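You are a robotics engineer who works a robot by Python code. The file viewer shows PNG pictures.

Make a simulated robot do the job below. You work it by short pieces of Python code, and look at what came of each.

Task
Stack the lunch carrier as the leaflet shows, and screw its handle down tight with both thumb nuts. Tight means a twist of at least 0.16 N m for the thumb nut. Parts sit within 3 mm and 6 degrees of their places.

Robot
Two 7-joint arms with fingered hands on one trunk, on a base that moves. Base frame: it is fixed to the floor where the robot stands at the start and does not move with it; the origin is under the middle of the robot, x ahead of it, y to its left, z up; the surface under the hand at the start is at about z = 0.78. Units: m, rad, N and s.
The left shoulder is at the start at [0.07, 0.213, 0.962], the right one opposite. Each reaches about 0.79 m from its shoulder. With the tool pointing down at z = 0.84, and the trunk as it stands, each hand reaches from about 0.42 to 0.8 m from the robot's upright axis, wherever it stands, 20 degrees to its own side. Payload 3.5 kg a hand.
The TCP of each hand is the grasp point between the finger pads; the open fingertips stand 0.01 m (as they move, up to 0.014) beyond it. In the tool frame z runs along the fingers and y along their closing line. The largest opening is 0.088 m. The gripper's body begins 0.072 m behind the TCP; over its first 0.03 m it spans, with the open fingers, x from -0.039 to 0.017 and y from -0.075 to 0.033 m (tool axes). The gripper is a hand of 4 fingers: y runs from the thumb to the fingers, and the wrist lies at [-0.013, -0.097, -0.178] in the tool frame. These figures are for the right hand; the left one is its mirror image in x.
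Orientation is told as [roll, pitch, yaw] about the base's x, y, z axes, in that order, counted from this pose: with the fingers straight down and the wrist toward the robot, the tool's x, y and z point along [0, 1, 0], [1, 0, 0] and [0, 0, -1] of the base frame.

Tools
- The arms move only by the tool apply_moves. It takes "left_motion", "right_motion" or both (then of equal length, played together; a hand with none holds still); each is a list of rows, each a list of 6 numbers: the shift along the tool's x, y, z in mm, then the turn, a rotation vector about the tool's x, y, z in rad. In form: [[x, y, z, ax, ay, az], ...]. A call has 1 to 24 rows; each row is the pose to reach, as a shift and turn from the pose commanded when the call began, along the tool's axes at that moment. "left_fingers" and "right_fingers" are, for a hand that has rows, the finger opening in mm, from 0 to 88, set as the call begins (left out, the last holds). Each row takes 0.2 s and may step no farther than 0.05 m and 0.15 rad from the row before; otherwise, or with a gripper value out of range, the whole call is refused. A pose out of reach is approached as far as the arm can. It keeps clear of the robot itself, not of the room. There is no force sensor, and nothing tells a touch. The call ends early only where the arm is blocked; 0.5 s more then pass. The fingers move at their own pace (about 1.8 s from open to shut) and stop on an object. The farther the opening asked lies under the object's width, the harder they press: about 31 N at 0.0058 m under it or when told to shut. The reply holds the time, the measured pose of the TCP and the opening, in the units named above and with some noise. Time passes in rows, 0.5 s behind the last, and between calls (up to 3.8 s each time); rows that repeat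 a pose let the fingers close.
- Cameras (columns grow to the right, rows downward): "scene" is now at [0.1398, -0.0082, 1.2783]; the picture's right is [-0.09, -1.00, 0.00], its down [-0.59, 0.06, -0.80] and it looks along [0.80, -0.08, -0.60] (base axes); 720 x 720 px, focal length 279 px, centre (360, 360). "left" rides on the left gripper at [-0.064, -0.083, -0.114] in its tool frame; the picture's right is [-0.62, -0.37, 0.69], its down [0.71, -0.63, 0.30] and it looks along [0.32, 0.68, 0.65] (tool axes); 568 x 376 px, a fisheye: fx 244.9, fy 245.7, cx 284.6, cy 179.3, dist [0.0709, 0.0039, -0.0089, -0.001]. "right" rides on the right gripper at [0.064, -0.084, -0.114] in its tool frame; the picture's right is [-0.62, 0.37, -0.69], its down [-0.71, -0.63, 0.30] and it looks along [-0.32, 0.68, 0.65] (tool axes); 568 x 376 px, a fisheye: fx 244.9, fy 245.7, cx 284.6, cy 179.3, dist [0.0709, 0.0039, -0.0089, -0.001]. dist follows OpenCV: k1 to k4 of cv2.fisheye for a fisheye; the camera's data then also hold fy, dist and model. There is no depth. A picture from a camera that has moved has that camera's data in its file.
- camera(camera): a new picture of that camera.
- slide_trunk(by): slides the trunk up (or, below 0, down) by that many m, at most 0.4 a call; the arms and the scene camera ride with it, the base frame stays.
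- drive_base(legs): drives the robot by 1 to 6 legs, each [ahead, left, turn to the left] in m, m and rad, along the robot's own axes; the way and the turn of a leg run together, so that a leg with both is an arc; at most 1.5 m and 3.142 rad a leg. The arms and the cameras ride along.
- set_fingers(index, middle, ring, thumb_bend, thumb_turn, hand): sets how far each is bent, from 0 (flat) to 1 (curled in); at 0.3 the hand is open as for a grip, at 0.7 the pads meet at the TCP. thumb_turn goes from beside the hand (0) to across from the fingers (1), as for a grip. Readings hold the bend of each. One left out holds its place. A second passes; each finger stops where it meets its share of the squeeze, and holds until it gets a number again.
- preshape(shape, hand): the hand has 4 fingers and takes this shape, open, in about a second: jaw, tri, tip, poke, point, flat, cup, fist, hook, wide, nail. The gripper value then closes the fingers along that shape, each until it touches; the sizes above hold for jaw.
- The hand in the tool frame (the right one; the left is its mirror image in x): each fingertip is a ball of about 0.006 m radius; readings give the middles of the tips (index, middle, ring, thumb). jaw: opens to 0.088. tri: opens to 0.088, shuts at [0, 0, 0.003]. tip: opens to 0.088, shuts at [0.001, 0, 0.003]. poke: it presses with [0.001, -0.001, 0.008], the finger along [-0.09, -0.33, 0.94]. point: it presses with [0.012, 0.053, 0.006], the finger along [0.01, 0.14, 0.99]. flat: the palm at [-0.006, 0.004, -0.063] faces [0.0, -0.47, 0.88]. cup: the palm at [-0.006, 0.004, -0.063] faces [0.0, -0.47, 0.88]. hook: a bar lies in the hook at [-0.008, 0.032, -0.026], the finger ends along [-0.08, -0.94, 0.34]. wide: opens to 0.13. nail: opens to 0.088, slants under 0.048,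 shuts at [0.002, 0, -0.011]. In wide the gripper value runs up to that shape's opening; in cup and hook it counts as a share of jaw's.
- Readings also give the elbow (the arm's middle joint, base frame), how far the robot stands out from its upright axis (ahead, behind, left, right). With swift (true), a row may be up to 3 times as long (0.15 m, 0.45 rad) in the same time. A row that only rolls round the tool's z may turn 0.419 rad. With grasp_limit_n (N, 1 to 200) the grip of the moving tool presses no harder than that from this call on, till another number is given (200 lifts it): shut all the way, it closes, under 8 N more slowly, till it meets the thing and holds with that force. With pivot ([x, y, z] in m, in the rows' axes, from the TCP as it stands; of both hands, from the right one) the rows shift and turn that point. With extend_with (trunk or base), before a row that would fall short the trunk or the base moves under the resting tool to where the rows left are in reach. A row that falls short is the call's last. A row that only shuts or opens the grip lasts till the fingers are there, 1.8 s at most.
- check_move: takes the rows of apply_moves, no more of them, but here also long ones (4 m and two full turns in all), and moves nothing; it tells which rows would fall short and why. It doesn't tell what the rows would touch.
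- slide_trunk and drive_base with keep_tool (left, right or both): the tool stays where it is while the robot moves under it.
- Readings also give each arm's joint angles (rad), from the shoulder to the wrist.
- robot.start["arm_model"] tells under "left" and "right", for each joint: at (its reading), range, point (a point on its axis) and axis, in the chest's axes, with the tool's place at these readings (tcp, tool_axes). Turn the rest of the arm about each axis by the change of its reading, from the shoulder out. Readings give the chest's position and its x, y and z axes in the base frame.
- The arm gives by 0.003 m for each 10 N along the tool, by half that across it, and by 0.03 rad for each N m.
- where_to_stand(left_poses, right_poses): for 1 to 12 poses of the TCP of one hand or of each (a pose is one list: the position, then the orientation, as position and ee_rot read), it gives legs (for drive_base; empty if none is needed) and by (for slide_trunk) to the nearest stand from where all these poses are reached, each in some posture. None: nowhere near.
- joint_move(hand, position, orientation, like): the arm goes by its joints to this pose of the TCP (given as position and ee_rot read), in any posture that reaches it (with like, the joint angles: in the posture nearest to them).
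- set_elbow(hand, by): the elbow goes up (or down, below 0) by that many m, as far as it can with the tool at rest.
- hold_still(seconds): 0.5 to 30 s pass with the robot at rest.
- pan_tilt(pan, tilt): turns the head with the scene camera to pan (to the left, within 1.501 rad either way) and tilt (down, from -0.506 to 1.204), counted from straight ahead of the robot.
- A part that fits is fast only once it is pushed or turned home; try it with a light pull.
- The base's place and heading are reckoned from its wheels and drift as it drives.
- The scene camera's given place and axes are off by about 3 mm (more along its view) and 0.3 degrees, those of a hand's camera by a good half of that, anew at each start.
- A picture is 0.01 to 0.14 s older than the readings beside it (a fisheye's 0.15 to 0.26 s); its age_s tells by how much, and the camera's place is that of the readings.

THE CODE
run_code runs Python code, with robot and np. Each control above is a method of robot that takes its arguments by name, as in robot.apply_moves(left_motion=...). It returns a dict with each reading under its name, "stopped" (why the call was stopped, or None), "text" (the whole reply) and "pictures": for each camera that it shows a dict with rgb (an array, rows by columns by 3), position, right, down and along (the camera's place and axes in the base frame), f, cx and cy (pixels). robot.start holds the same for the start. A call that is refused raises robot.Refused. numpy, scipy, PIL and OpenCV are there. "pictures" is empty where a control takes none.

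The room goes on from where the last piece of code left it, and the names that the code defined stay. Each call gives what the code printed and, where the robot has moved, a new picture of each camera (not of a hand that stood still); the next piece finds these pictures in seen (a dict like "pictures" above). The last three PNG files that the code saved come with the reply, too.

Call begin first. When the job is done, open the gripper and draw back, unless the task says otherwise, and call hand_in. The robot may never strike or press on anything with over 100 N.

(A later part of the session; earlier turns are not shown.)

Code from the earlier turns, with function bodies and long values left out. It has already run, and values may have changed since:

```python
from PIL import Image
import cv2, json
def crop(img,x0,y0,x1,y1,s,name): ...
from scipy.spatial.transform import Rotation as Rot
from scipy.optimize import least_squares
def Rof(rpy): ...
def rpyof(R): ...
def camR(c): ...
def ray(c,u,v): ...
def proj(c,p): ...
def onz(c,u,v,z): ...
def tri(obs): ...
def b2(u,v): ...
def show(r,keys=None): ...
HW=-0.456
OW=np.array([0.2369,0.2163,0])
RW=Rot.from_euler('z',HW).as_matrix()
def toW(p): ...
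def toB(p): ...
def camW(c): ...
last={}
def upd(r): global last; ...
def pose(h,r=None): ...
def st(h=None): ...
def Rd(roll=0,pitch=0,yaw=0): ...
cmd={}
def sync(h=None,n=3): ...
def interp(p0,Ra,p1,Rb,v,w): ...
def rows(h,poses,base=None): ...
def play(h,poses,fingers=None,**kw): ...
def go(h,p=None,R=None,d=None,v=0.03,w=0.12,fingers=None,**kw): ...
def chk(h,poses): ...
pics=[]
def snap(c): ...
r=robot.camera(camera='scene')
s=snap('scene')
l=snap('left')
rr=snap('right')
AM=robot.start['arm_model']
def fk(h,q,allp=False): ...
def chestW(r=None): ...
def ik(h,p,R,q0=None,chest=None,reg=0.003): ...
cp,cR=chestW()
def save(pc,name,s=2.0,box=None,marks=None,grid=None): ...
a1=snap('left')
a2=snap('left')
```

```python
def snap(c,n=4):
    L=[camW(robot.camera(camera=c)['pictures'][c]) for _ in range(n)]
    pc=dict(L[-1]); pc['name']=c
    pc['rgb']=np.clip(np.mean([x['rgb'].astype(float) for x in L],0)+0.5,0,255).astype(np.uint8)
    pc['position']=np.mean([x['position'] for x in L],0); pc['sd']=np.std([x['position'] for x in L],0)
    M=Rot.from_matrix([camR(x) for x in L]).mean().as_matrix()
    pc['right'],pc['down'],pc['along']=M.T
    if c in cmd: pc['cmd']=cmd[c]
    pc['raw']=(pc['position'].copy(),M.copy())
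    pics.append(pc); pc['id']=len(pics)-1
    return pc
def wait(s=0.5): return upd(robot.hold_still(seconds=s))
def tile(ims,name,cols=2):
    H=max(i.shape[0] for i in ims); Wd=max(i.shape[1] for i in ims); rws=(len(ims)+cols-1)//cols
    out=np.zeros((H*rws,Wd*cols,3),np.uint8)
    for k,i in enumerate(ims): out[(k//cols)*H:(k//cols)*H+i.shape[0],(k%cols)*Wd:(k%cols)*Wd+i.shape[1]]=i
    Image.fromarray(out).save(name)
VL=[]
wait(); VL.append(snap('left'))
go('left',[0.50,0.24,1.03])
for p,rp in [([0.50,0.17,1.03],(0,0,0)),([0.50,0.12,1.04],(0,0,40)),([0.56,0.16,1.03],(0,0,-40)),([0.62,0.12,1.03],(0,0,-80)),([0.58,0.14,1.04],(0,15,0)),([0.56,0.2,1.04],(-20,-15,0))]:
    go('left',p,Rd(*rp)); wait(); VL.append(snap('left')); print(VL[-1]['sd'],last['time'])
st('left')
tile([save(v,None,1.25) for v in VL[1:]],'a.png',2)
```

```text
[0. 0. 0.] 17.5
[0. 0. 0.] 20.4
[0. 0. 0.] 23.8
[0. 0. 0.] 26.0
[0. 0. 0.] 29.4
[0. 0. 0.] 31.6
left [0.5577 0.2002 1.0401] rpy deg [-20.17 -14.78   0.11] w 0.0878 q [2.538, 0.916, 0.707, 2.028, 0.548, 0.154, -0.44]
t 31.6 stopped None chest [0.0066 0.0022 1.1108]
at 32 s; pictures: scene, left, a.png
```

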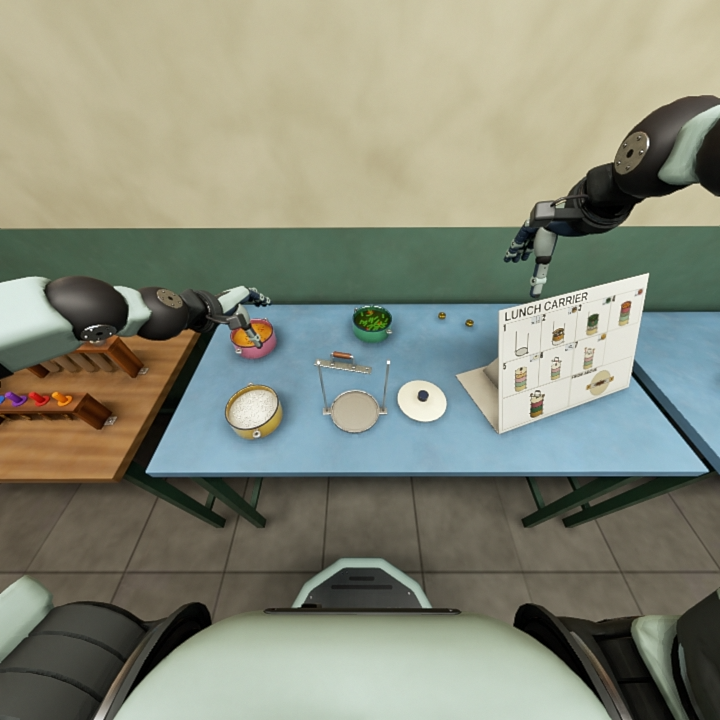

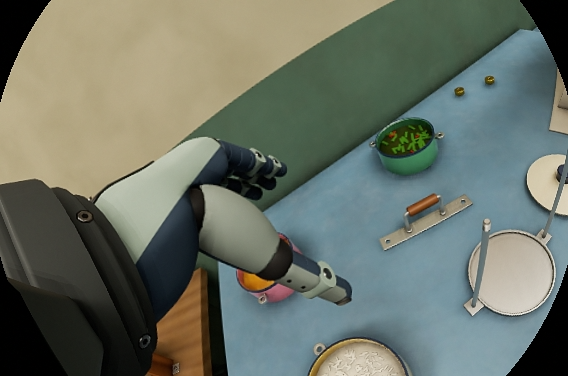

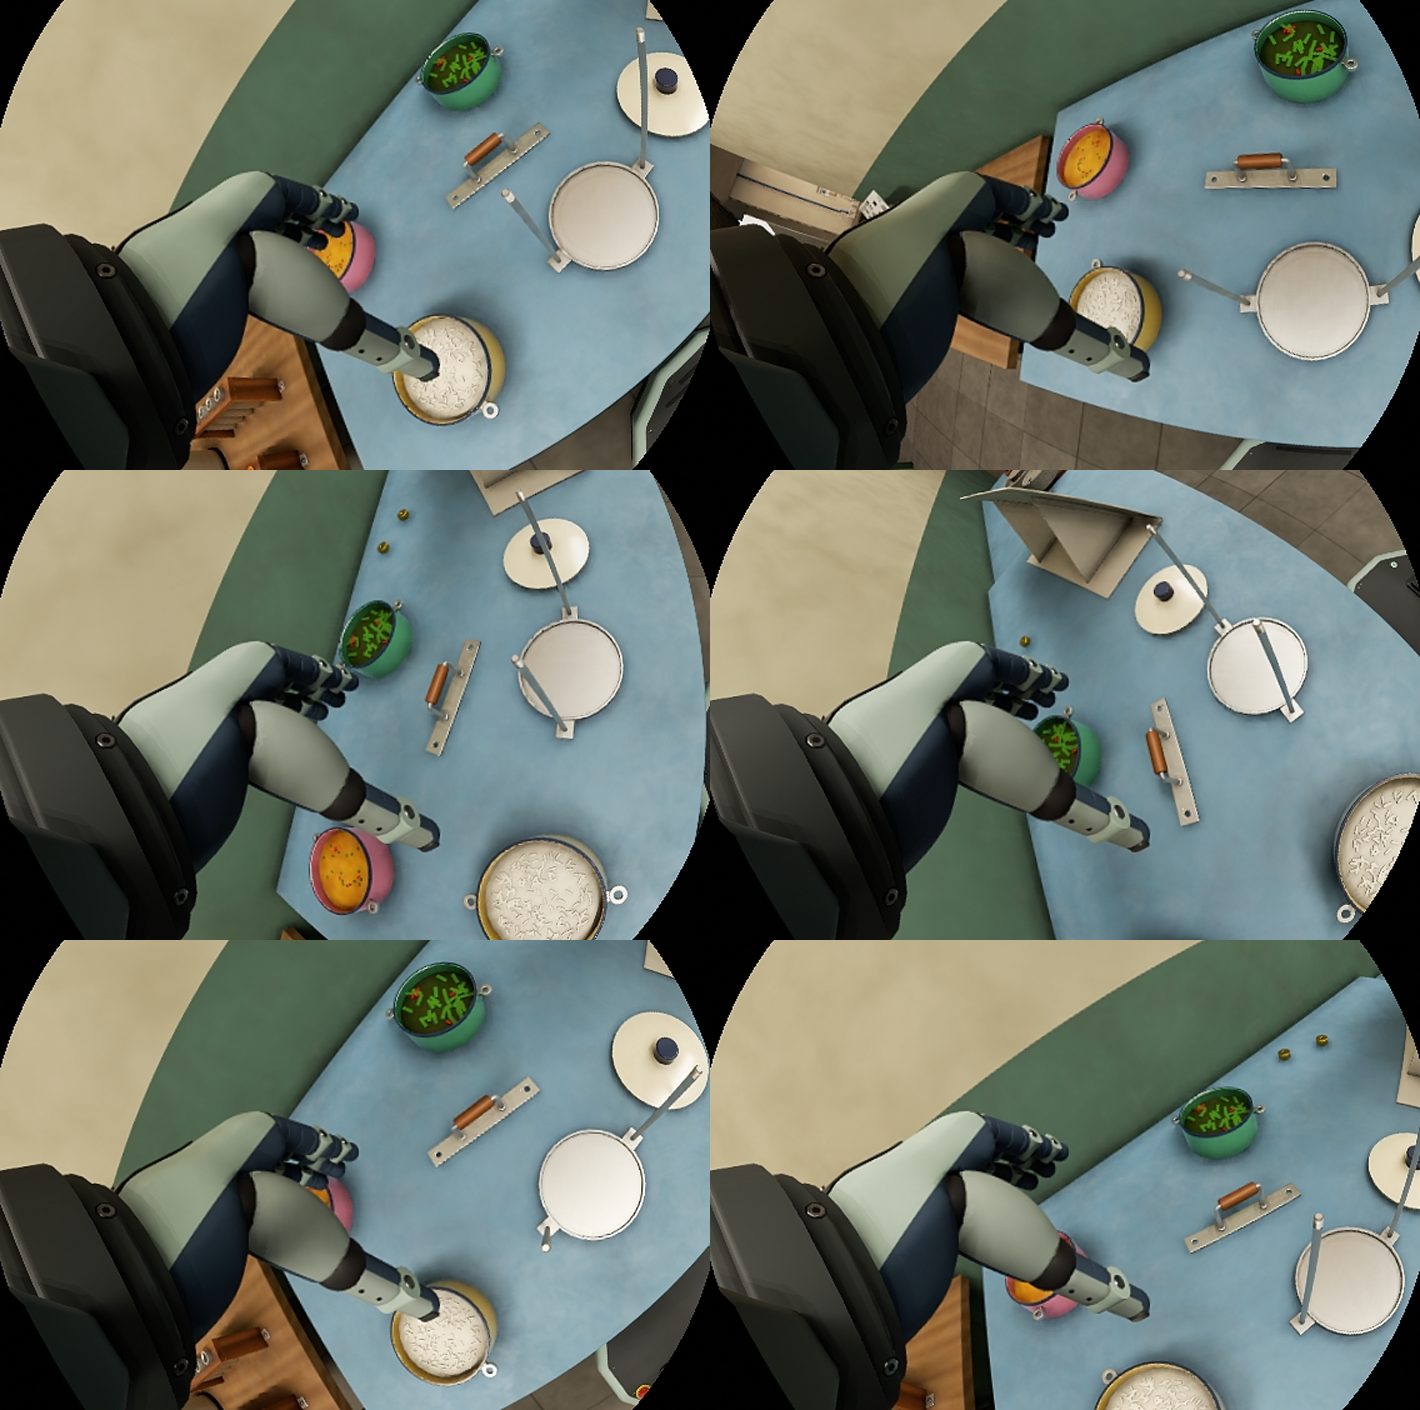

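```python
def topview(pc,c,half=0.015,res=0.00015):
    n=int(round(2*half/res)); g=(np.arange(n)-(n-1)/2)*res
    X,Y=np.meshgrid(-g,-g,indexing='ij')  # rows: -x ; cols: -y
    pts=np.c_[c[0]+X.ravel(),c[1]+Y.ravel(),np.full(X.size,c[2])]
    uv=proj(pc,pts).astype(np.float32)
    return cv2.remap(pc['rgb'],uv[:,0].reshape(n,n),uv[:,1].reshape(n,n),cv2.INTER_CUBIC)
def cross(im):
    im=im.copy(); n=im.shape[0]; m=n//2
    for a,b in [((m,0),(m,12)),((m,n-12),(m,n)),((0,m),(12,m)),((n-12,m),(n,m))]: cv2.line(im,a,b,(255,0,255),1)
    cv2.circle(im,(m,m),1,(255,0,255),-1); return im
def tl(k,u,v): # tile coords -> pixel
    return (VL[k],(u-710*((k-1)%2)+0.5)/1.25-0.5,(v-470*((k-1)//2)+0.5)/1.25-0.5)
F={}
F['h1']=tri([tl(1,457,196),tl(2,1215,180),tl(3,436,744),tl(4,1188,813),tl(5,439,1154),tl(6,1194,1241)])
F['h2']=tri([tl(1,538,134),tl(2,1326,178),tl(3,470,647),tl(4,1159,708),tl(5,527,1089),tl(6,1290,1193)])
F['ye1']=tri([tl(1,490,410),tl(3,618,894),tl(5,489,1370),(VL[0],412,309)])
F['ye2']=tri([tl(3,470,901),tl(4,1346,913),tl(2,1097,263),(VL[0],304,227)])
F['ge1']=tri([tl(1,498,50),tl(2,1351,64),tl(3,398,604),tl(4,1068,712),tl(5,486,990)])
F['tipL']=tri([tl(1,507,194),tl(2,1183,273),tl(3,517,660),tl(4,1258,623),tl(5,546,1247),tl(6,1319,1217)])
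F['tipR']=tri([tl(1,641,31),tl(3,519,494),tl(4,1151,528),tl(5,697,1071)])
F['footL']=tri([tl(1,557,262),tl(2,1247,303),tl(3,565,730),tl(4,1293,712),tl(5,546,1228),tl(6,1302,1324)])
F['footR']=tri([tl(1,643,168),tl(2,1381,294),tl(3,571,614),tl(4,1224,629),tl(5,633,1138)])
F['knob']=tri([tl(1,666,78),tl(4,1162,590),tl(5,666,1048)])
for k,v in F.items(): print(k,v)
ims=[]
for k in ('h1','h2','ye1','ye2','ge1','tipL','tipR','knob'):
    for v in VL: ims.append(cross(topview(v,F[k][0],0.015,0.00017)))
tile(ims,'a.png',7)
A=robot.camera(camera='left')['pictures']['left']; B=robot.camera(camera='left')['pictures']['left']
print(np.abs(A['rgb'].astype(int)-B['rgb']).mean(),A['position'],B['position'])
wait();B=robot.camera(camera='left')['pictures']['left']
print(np.abs(A['rgb'].astype(int)-B['rgb']).mean(),A['position'],B['position'])
for v in VL:
    p,R=v['cmd']; print(R.T@(v['position']-p), Rot.from_matrix(R.T@camR(v)).as_rotvec())
```

```text
h1 (array([0.674 , 0.1275, 0.7875]), [[-0.7, 0.6], [0.1, 0.0], [-0.8, 0.4], [-2.1, 0.4], [0.6, 0.9], [1.9, 0.7]])
h2 (array([ 0.6449, -0.0108,  0.7887]), [[-0.3, -1.3], [0.4, 0.9], [0.3, 0.7], [-0.8, 0.6], [0.8, 1.0], [-0.2, -0.4]])
ye1 (array([0.4285, 0.2405, 0.8255]), [[0.2, -0.3], [-1.6, 1.2], [0.8, 0.5], [0.8, -0.3]])
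ye2 (array([0.5619, 0.289 , 0.826 ]), [[0.2, 0.6], [-2.4, 0.7], [-0.4, 1.7], [0.1, -1.1]])
ge1 (array([ 0.7612, -0.0777,  0.8293]), [[-0.1, 0.3], [0.5, 0.5], [-0.1, 0.5], [-1.2, -0.5], [0.2, 0.5]])
tipL (array([0.5117, 0.0931, 0.9798]), [[-0.6, -1.2], [-0.1, 2.2], [-1.6, -0.0], [-2.9, 1.8], [1.0, 2.0], [0.8, 1.4]])
tipR (array([ 0.5118, -0.0493,  0.9785]), [[-0.5, 0.9], [0.5, -0.4], [-1.8, 1.0], [1.9, 1.7]])
footL (array([0.5119, 0.0942, 0.7856]), [[0.7, -0.6], [0.0, 1.2], [-0.9, 1.2], [-1.8, 0.6], [1.0, 1.7], [-0.4, -0.7]])
footR (array([ 0.5123, -0.0531,  0.7787]), [[0.4, -0.3], [-0.1, 1.8], [-0.7, 0.9], [-1.4, 0.0], [0.1, 0.6]])
knob (array([ 0.5429, -0.1528,  0.8118]), [[0.2, -0.2], [-1.0, 0.6], [0.9, 1.4]])
4.281794713315353 [0.7158 0.1819 1.1443] [0.7158 0.1819 1.1443]
16.329679540005994 [0.7158 0.1819 1.1443] [0.7158 0.1818 1.1443]
[-0.0625 -0.0825 -0.1148] [-0.7832 -0.7635 -2.2442]
[-0.0634 -0.0827 -0.1168] [-0.7853 -0.7596 -2.2438]
[-0.0638 -0.0833 -0.1162] [-0.7814 -0.7575 -2.2473]
[-0.0645 -0.0844 -0.1144] [-0.7865 -0.7618 -2.2439]
[-0.0665 -0.0841 -0.1156] [-0.786  -0.7603 -2.2439]
[-0.063  -0.0847 -0.1161] [-0.7822 -0.766  -2.242 ]
[-0.0634 -0.084  -0.1158] [-0.7844 -0.758  -2.2446]
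at 32 s; pictures: scene, a.png
```

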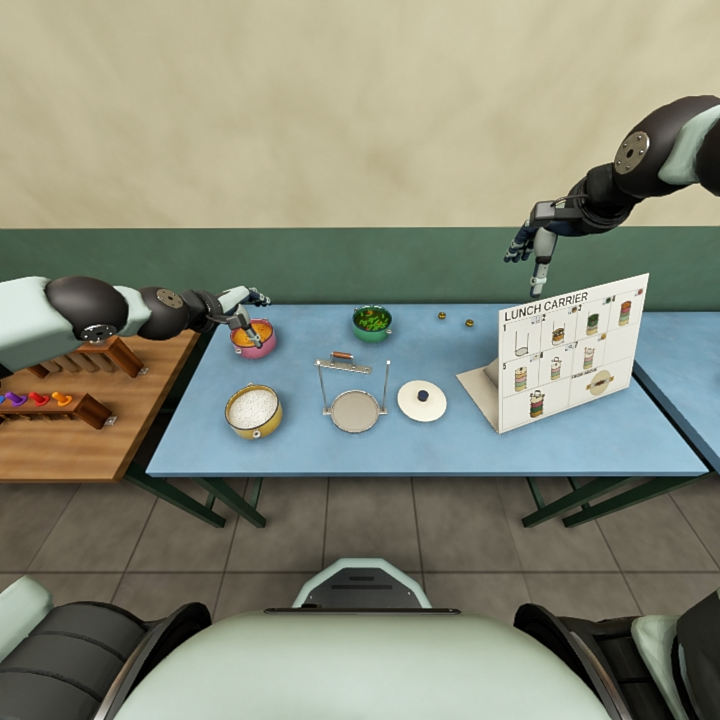

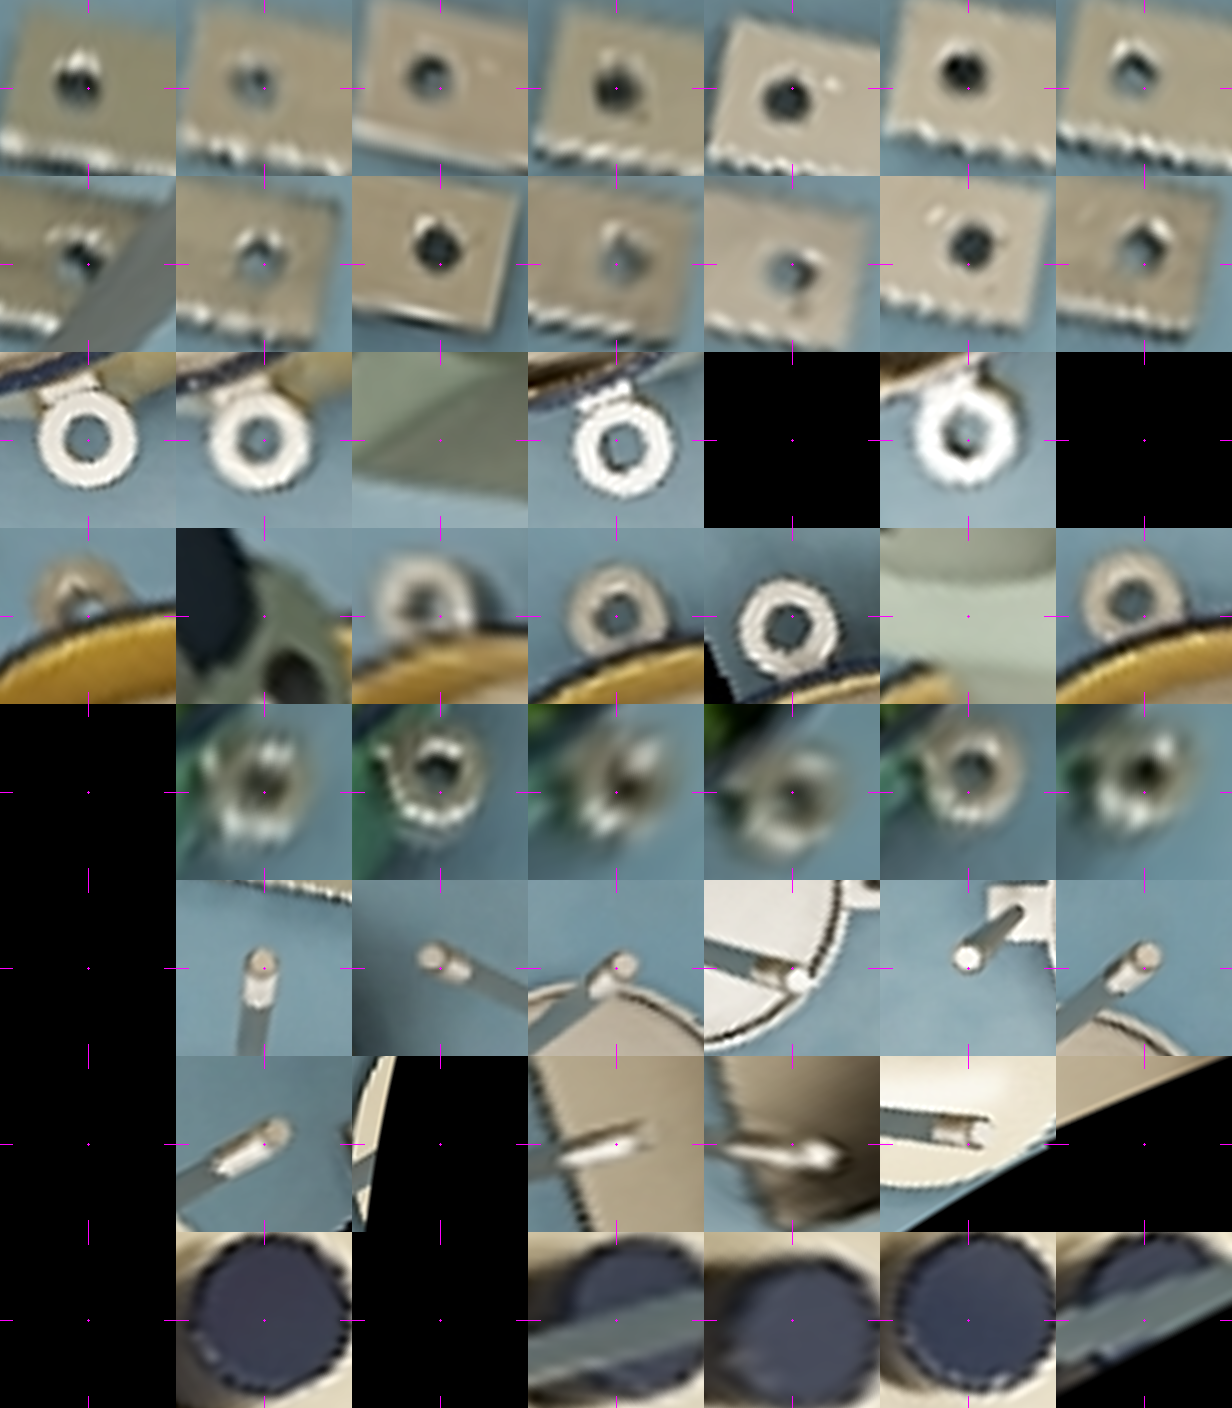

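```python
def patch2pix(pc,c,px,py,n=176,res=0.00017):
    return proj(pc,np.array([c[0]-(py-(n-1)/2)*res,c[1]-(px-(n-1)/2)*res,c[2]]))
picks={'h1':[(78,77),(254,79),(429,77),(616,87),(787,101),(964,73),(1133,70)],
'h2':[(80,257),(261,254),(437,247),(622,257),(792,272),(971,245),(1145,245)],
'ye1':[(87,439),(260,440),(622,447),(966,436)],
'ye2':[(80,603),(428,602),(617,613),(789,626),(1133,598)],
'ge1':[(263,785),(437,771),(973,772)],
'tipL':[(262,962),(433,957),(624,964),(797,980),(967,958),(1146,956)],
'tipR':[(276,1133),(979,1132)],
'knob':[(270,1313),(812,1338),(977,1313)]}
OBS=[]
for k,L in picks.items():
    for x,y in L:
        v=VL[x//176]; OBS.append((k,v,patch2pix(v,F[k][0],x%176,y%176)))
CAL={'left':np.zeros(6),'right':np.zeros(6),'scene':np.zeros(6)}
def applycal(pc,x=None):
    x=CAL[pc['name']] if x is None else x
    p,M=pc['raw']; d=dict(pc); d['position']=p+M@x[:3]
    d['right'],d['down'],d['along']=(M@Rot.from_rotvec(x[3:]).as_matrix()).T
    return d
def bundle(OBS,P0,cams=('left',),verbose=True):
    names=sorted({o[0] for o in OBS})
    def f(x):
        cal={c:x[6*i:6*i+6] for i,c in enumerate(cams)}; pts=x[6*len(cams):].reshape(-1,3); out=[]; cache={}
        for k,v,uv in OBS:
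            if v['id'] not in cache: cache[v['id']]=applycal(v,cal.get(v['name']))
            out+=list((proj(cache[v['id']],pts[names.index(k)])-uv)/0.3)
        for c in cams: out+=list(cal[c]/np.array([.002,.002,.003,.004,.004,.004]))
        return np.array(out)
    x0=np.r_[np.concatenate([CAL[c] for c in cams]),np.concatenate([P0[k] for k in names])]
    s=least_squares(f,x0,x_scale=0.001,loss='soft_l1',f_scale=2)
    sd=np.sqrt(np.diag(np.linalg.inv(s.jac.T@s.jac)))
    res=s.fun[:2*len(OBS)].reshape(-1,2)*0.3
    if verbose:
        print('rms px',np.sqrt((res**2).mean()),'worst',[(OBS[i][0],OBS[i][1]['id'],res[i].round(1)) for i in np.argsort(-np.abs(res).max(1))[:4]])
        for i,c in enumerate(cams): print(c,s.x[6*i:6*i+6],'sd',sd[6*i:6*i+6])
    pts={k:s.x[6*len(cams)+3*i:][:3] for i,k in enumerate(names)}
    return {c:s.x[6*i:6*i+6] for i,c in enumerate(cams)},pts
cal,PT=bundle(OBS,{k:v[0] for k,v in F.items()})
for k,v in PT.items(): print(k,v)
for a,b in (('h1','h2'),('ye1','ye2'),('tipL','tipR')): print(np.linalg.norm(PT[a]-PT[b]))
```

```text
rms px 0.26833487998091005 worst [('tipL', 8, array([0.9, 0.4])), ('tipL', 7, array([-0.7, -0.2])), ('h1', 7, array([-0.6, -0.3])), ('tipL', 6, array([-0.1, -0.6]))]
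left [-0.0001  0.0024 -0.0017 -0.0012 -0.0011 -0.0002] sd [0.0004 0.0004 0.0005 0.0015 0.0014 0.0015]
ge1 [ 0.7666 -0.0792  0.8239]
h1 [0.6744 0.1307 0.7861]
h2 [ 0.6468 -0.0104  0.7853]
knob [ 0.5416 -0.1523  0.8127]
tipL [0.5107 0.0946 0.9796]
tipR [ 0.5114 -0.0504  0.9784]
ye1 [0.4259 0.2424 0.8258]
ye2 [0.5613 0.2921 0.8262]
0.14372931196834685
0.14423851202860788
0.14492521077336498
at 32 s; pictures: none, as the robot has not moved
```

```python
CAL['left']=cal['left']
_snap=snap
def snap(c,n=4):
    pc=applycal(_snap(c,n)); pics[-1]=pc; return pc
VL=[applycal(v) for v in VL]
go('left',[0.48,0.28,1.05],Rd())
VR=[]
go('right',[0.50,-0.13,1.15])
for p,rp in [([0.50,-0.13,1.04],(0,0,0)),([0.50,-0.09,1.05],(0,0,-40)),([0.56,-0.11,1.04],(0,0,40)),([0.62,-0.08,1.04],(0,0,80)),([0.58,-0.10,1.05],(0,15,0)),([0.62,-0.14,1.06],(15,-15,0))]:
    go('right',p,Rd(*rp)); wait(); VR.append(snap('right'))
st()
tile([save(v,None,1.25,marks=list(PT.values())) for v in VR],'a.png',2)
ims=[]
for k in ('h1','h2','ye1','ye2','ge1','tipL','tipR','knob'):
    for v in VR: ims.append(cross(topview(v,PT[k],0.015,0.00017)))
tile(ims,'b.png',6)
```

```text
!! stopped None err [ 0.0145 -0.0633  0.0087] 0.0010000000000000002
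time: 35.6
left_position: [0.7881, 0.2561, 1.0531]
left_ee_rot: [-0.003, 0.002, -0.459]
left_width: 0.0878
left_shape: jaw
left_bend: [0.3, 0.3, 0.3, 0.3, 0.97]
left_fingertips: [[-0.0048, 0.0502, 0.0021], [0.0091, 0.0501, 0.0025], [0.023, 0.0503, 0.0007], [0.0006, -0.0503, 0.0014]]
left_joint angles: [2.793, 0.894, 0.696, 2.084, 1.049, -0.117, -0.51]
left_elbow: [0.5717, 0.5336, 1.289]
right_posi
Traceback (most recent call last):
  File "code12", line 9, in <module>
    go('right',[0.50,-0.13,1.15])
    ~~^^^^^^^^^^^^^^^^^^^^^^^^^^^
  File "code6", line 49, in go
    return play(h,interp(p0,Ra,p1,Ra if R is None else R,v,w),fingers,**kw)
  File "code6", line 43, in play
    print('!! stopped',r['stopped'],'err',p-ch[-1][0],ea); print(r['text'][:400]); sync(h,2); raise RuntimeError('move fell short')
                                                                                              ^^^^^^^^^^^^^^^^^^^^^^^^^^^^^^^^^^^^^
RuntimeError: move fell short
at 37 s; pictures: scene, right, left
```

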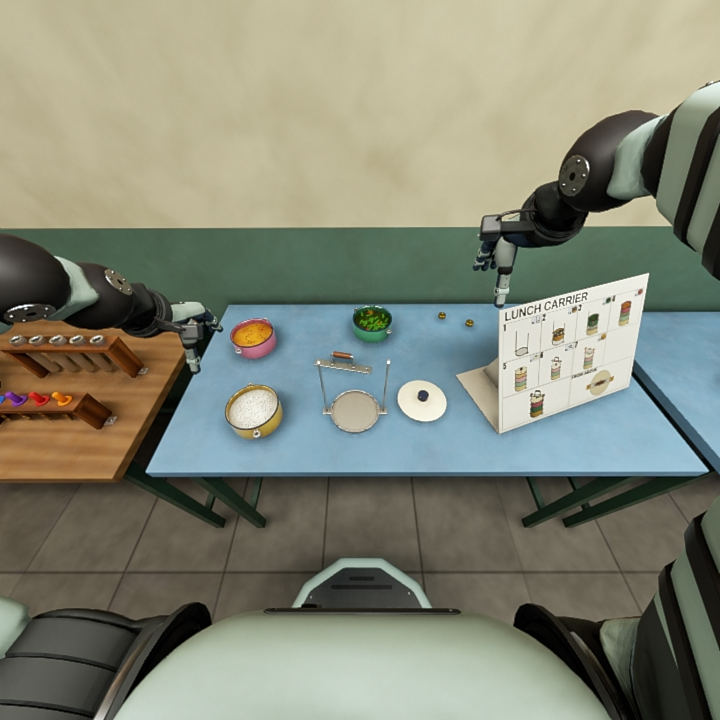

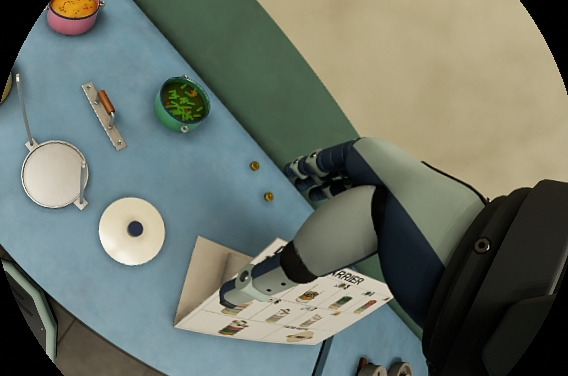

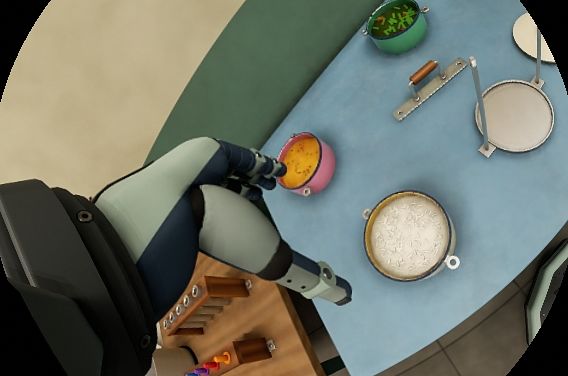

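```python
st(); print(last['text'])
print(chk('right',[(np.array([0.50,-0.13,1.15]),Rd())]))
print(chk('right',[(np.array([0.51,-0.18,1.08]),Rd()),(np.array([0.50,-0.13,1.04]),Rd())]))
```

```text
left [0.4775 0.2786 1.053 ] rpy deg [-0.17  0.11 -0.17] w 0.0878 q [2.793, 0.894, 0.696, 2.084, 1.049, -0.117, -0.51]
right [ 0.5144 -0.1932  1.1589] rpy deg [-0.06  0.17  0.  ] w 0.0876 q [2.972, -0.339, -0.438, 1.775, -0.646, -0.545, 0.288]
t 36.6 stopped None chest [0.0055 0.0034 1.1115]
time: 36.6
left_position: [0.7883, 0.2562, 1.053]
left_ee_rot: [-0.003, 0.002, -0.459]
left_width: 0.0878
left_shape: jaw
left_bend: [0.3, 0.3, 0.3, 0.3, 0.97]
left_fingertips: [[-0.0048, 0.0502, 0.0021], [0.0091, 0.0501, 0.0025], [0.023, 0.0503, 0.0007], [0.0006, -0.0503, 0.0014]]
left_joint angles: [2.793, 0.894, 0.696, 2.084, 1.049, -0.117, -0.51]
left_elbow: [0.5717, 0.5336, 1.289]
right_position: [0.6137, -0.1837, 1.1589]
right_ee_rot: [-0.001, 0.003, -0.456]
right_width: 0.0876
right_shape: jaw
right_bend: [0.3, 0.3, 0.3, 0.3, 0.97]
right_fingertips: [[0.0048, 0.0483, 0.0023], [-0.0101, 0.0498, 0.0026], [-0.0227, 0.0503, 0.0003], [-0.0002, -0.0498, 0.0008]]
right_joint angles: [2.972, -0.339, -0.438, 1.775, -0.646, -0.545, 0.288]
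right_elbow: [0.3128, 0.0385, 1.385]
trunk travel left (down, up): [-0.674, 0.166]
robot x, y, heading: [0.237, 0.2163, -0.456]
stands out: [0.575, 0.265, 0.51, 0.279]
chest position: [0.2433, 0.2169, 1.1115]
chest axes: [[0.8985, -0.4389, -0.0024], [0.4389, 0.8985, -0.001], [0.0026, -0.0001, 1.0]]
head pan, tilt: [0.0, 0.85]
right hand would fall short: row 1 (row 1: the arm would meet the robot's body; short by 0.064 m and 0.0 rad; another posture of the arm reaches the last pose; with extend_with the robot looks for a place from which the rows are in reach)
right fingertips at the last pose, as now bent (base frame): [[0.674, -0.139, 1.148], [0.669, -0.152, 1.147], [0.663, -0.164, 1.15], [0.583, -0.1, 1.149]]
every row is in reach
right fingertips at the last pose, as now bent (base frame): [[0.674, -0.138, 1.038], [0.669, -0.152, 1.037], [0.663, -0.164, 1.04], [0.583, -0.099, 1.039]]
at 37 s; pictures: scene
```

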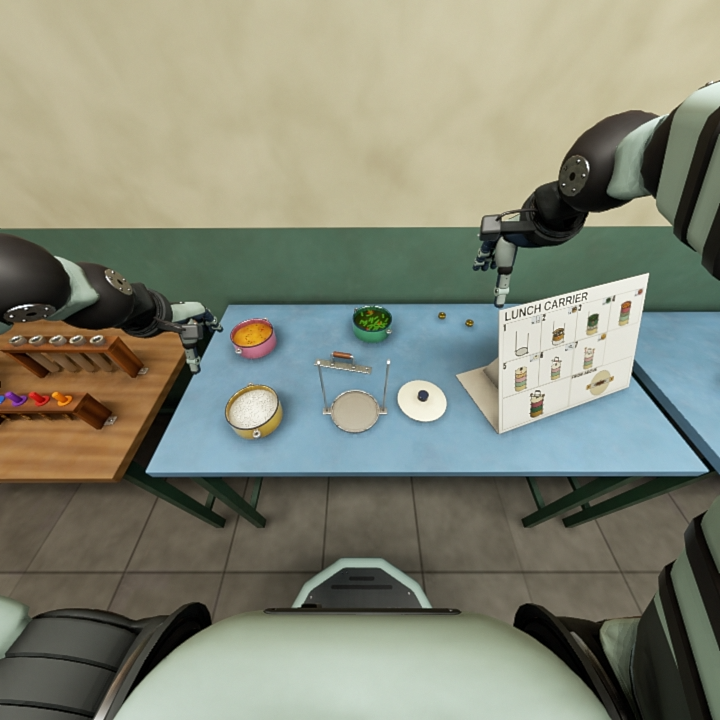

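```python
upd(robot.set_elbow(hand='right',by=-0.07)); sync(); st('right'); print(toW(last['right_elbow']))
VR=[]
go('right',[0.51,-0.17,1.10],Rd())
for p,rp in [([0.50,-0.13,1.04],(0,0,0)),([0.50,-0.09,1.05],(0,0,-40)),([0.56,-0.11,1.04],(0,0,40)),([0.62,-0.08,1.04],(0,0,80)),([0.58,-0.10,1.05],(0,15,0)),([0.62,-0.14,1.06],(15,-15,0))]:
    go('right',p,Rd(*rp)); wait(); VR.append(snap('right'))
st()
tile([save(v,None,1.25,marks=list(PT.values())) for v in VR],'a.png',2)
ims=[]
for k in ('h1','h2','ye1','ye2','ge1','tipL','tipR','knob'):
    for v in VR: ims.append(cross(topview(v,PT[k],0.015,0.00017)))
tile(ims,'b.png',6)
```

```text
right [ 0.5144 -0.1932  1.1589] rpy deg [-0.06  0.17  0.  ] w 0.0876 q [2.972, -0.339, -0.438, 1.775, -0.646, -0.545, 0.288]
t 38.7 stopped None chest [0.0054 0.0033 1.1115]
[ 0.1464 -0.1262  1.385 ]
!! stopped None err [ 0.0032 -0.0219  0.057 ] 0.003162277541582944
time: 39.1
left_position: [0.7883, 0.2563, 1.053]
left_ee_rot: [-0.003, 0.002, -0.459]
left_width: 0.0878
left_shape: jaw
left_bend: [0.3, 0.3, 0.3, 0.3, 0.97]
left_fingertips: [[-0.0048, 0.0502, 0.0021], [0.0091, 0.0501, 0.0025], [0.023, 0.0503, 0.0007], [0.0006, -0.0503, 0.0014]]
left_joint angles: [2.793, 0.894, 0.696, 2.084, 1.049, -0.117, -0.51]
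left_elbow: [0.5717, 0.5336, 1.289]
right_posit
Traceback (most recent call last):
  File "code14", line 4, in <module>
    go('right',[0.51,-0.17,1.10],Rd())
    ~~^^^^^^^^^^^^^^^^^^^^^^^^^^^^^^^^
  File "code6", line 49, in go
    return play(h,interp(p0,Ra,p1,Ra if R is None else R,v,w),fingers,**kw)
  File "code6", line 43, in play
    print('!! stopped',r['stopped'],'err',p-ch[-1][0],ea); print(r['text'][:400]); sync(h,2); raise RuntimeError('move fell short')
                                                                                              ^^^^^^^^^^^^^^^^^^^^^^^^^^^^^^^^^^^^^
RuntimeError: move fell short
at 40 s; pictures: scene
```

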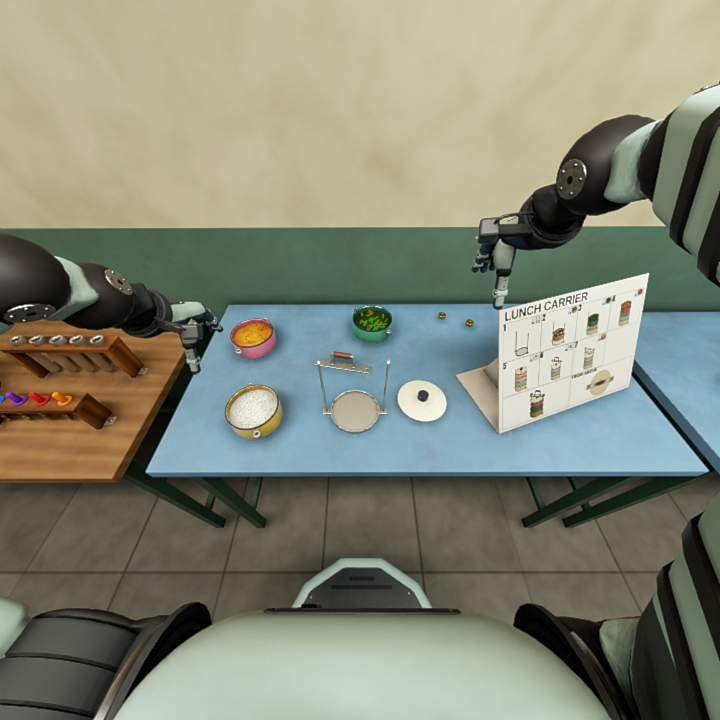

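```python
def jm(h,p,R,like=None):
    a=dict(hand=h,position=[float(x) for x in toB(p)],orientation=[float(x) for x in rpyof(RW@R)])
    if like is not None: a['like']=[float(x) for x in like]
    r=upd(robot.joint_move(**a)); sync(h,2); return r
q,e=ik('right',[0.52,-0.19,1.14],Rd(),[2.75,0.7,-0.9,1.95,-1.1,-0.3,0.3]); print(q,e)
r=jm('right',[0.52,-0.19,1.14],Rd(),q); st('right'); print(toW(last['right_elbow']))
```

```text
[ 2.8984 -0.4014 -0.5044  1.7878 -0.7211 -0.4619  0.3269] 7.839438438485918e-05
Traceback (most recent call last):
  File "code15", line 7, in <module>
    r=jm('right',[0.52,-0.19,1.14],Rd(),q); st('right'); print(toW(last['right_elbow']))
  File "code15", line 5, in jm
    r=upd(robot.joint_move(**a)); sync(h,2); return r
          ~~~~~~~~~~~~~~~~^^^^^
Refused: it found no way there; nothing moved
at 40 s; pictures: scene
```

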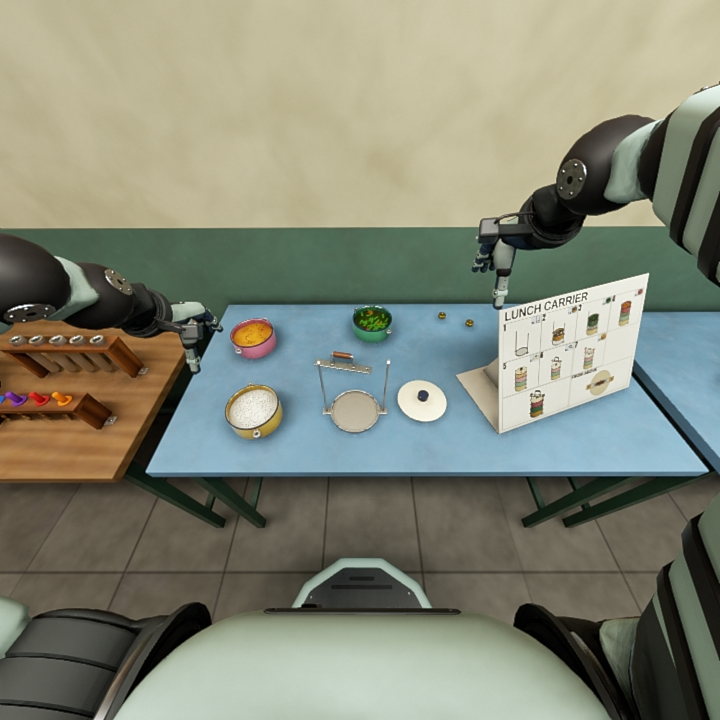

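```python
q,e=ik('right',[0.52,-0.19,1.14],Rd(),[2.75,0.6,0.8,1.95,1.0,-0.3,-0.3]); print(q,e)
try:
    r=jm('right',[0.52,-0.19,1.14],Rd(),q)
except robot.Refused as ex:
    print(ex); 
    r=upd(robot.set_elbow(hand='right',by=0.05)); print(r['text'][:200]); sync()
st('right'); print(toW(last['right_elbow']))
```

```text
[ 2.7601  0.5126  0.7896  1.7507  1.0077 -0.3764 -0.4094] 2.4920125290278798e-05
right [ 0.5207 -0.1911  1.141 ] rpy deg [-0.11 -0.23  0.06] w 0.0876 q [2.777, 0.513, 0.782, 1.763, 1.004, -0.379, -0.405]
t 43.8 stopped None chest [0.0056 0.0027 1.1116]
[ 0.186  -0.3369  1.351 ]
at 44 s; pictures: scene, right
```

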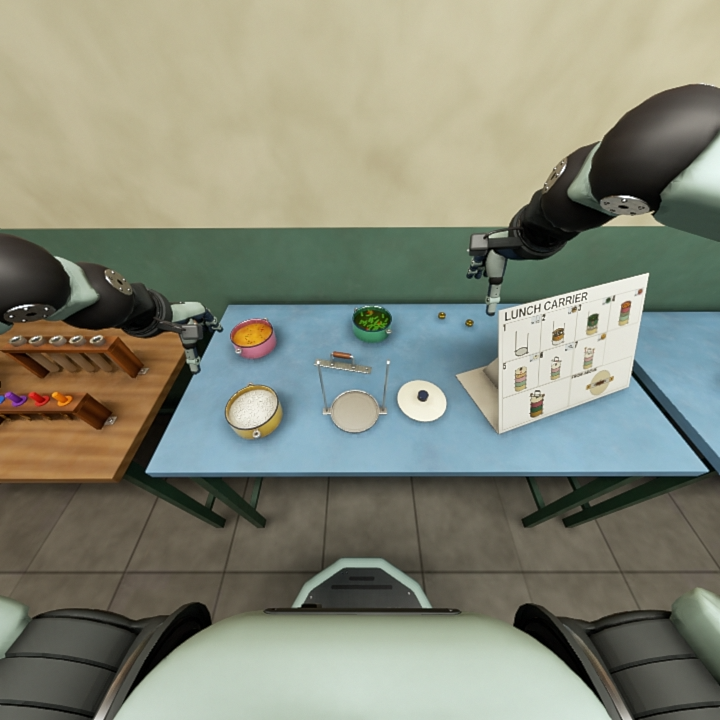

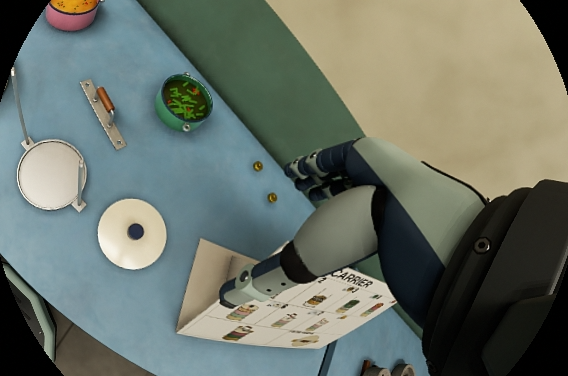

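```python
VR=[]
go('right',[0.51,-0.16,1.10],Rd())
for p,rp in [([0.50,-0.13,1.04],(0,0,0)),([0.50,-0.09,1.05],(0,0,-40)),([0.56,-0.11,1.04],(0,0,40)),([0.62,-0.08,1.05],(0,0,75)),([0.58,-0.10,1.05],(0,15,0)),([0.62,-0.14,1.07],(15,-15,0))]:
    go('right',p,Rd(*rp)); wait(); VR.append(snap('right')); print(toW(last['right_elbow']))
st()
tile([save(v,None,1.25,marks=list(PT.values())) for v in VR],'a.png',2)
ims=[]
for k in ('h1','h2','ye1','ye2','ge1','tipL','tipR','knob'):
    for v in VR: ims.append(cross(topview(v,PT[k],0.015,0.00017)))
tile(ims,'b.png',6)
```

```text
[ 0.2287 -0.3212  1.3386]
[ 0.2428 -0.1846  1.3523]
[ 0.2537 -0.3264  1.3144]
[ 0.3258 -0.2639  1.2615]
[ 0.2887 -0.225   1.3168]
[ 0.2555 -0.3535  1.2968]
left [0.4774 0.2781 1.0532] rpy deg [-0.17  0.11 -0.17] w 0.0878 q [2.794, 0.895, 0.696, 2.086, 1.051, -0.115, -0.51]
right [ 0.618  -0.1393  1.0679] rpy deg [ 14.84 -14.78   0.17] w 0.0878 q [2.454, 0.574, 0.773, 1.752, 0.578, 0.072, -0.312]
t 59.5 stopped None chest [0.0073 0.004  1.1112]
at 60 s; pictures: scene, right, a.png, b.png
```

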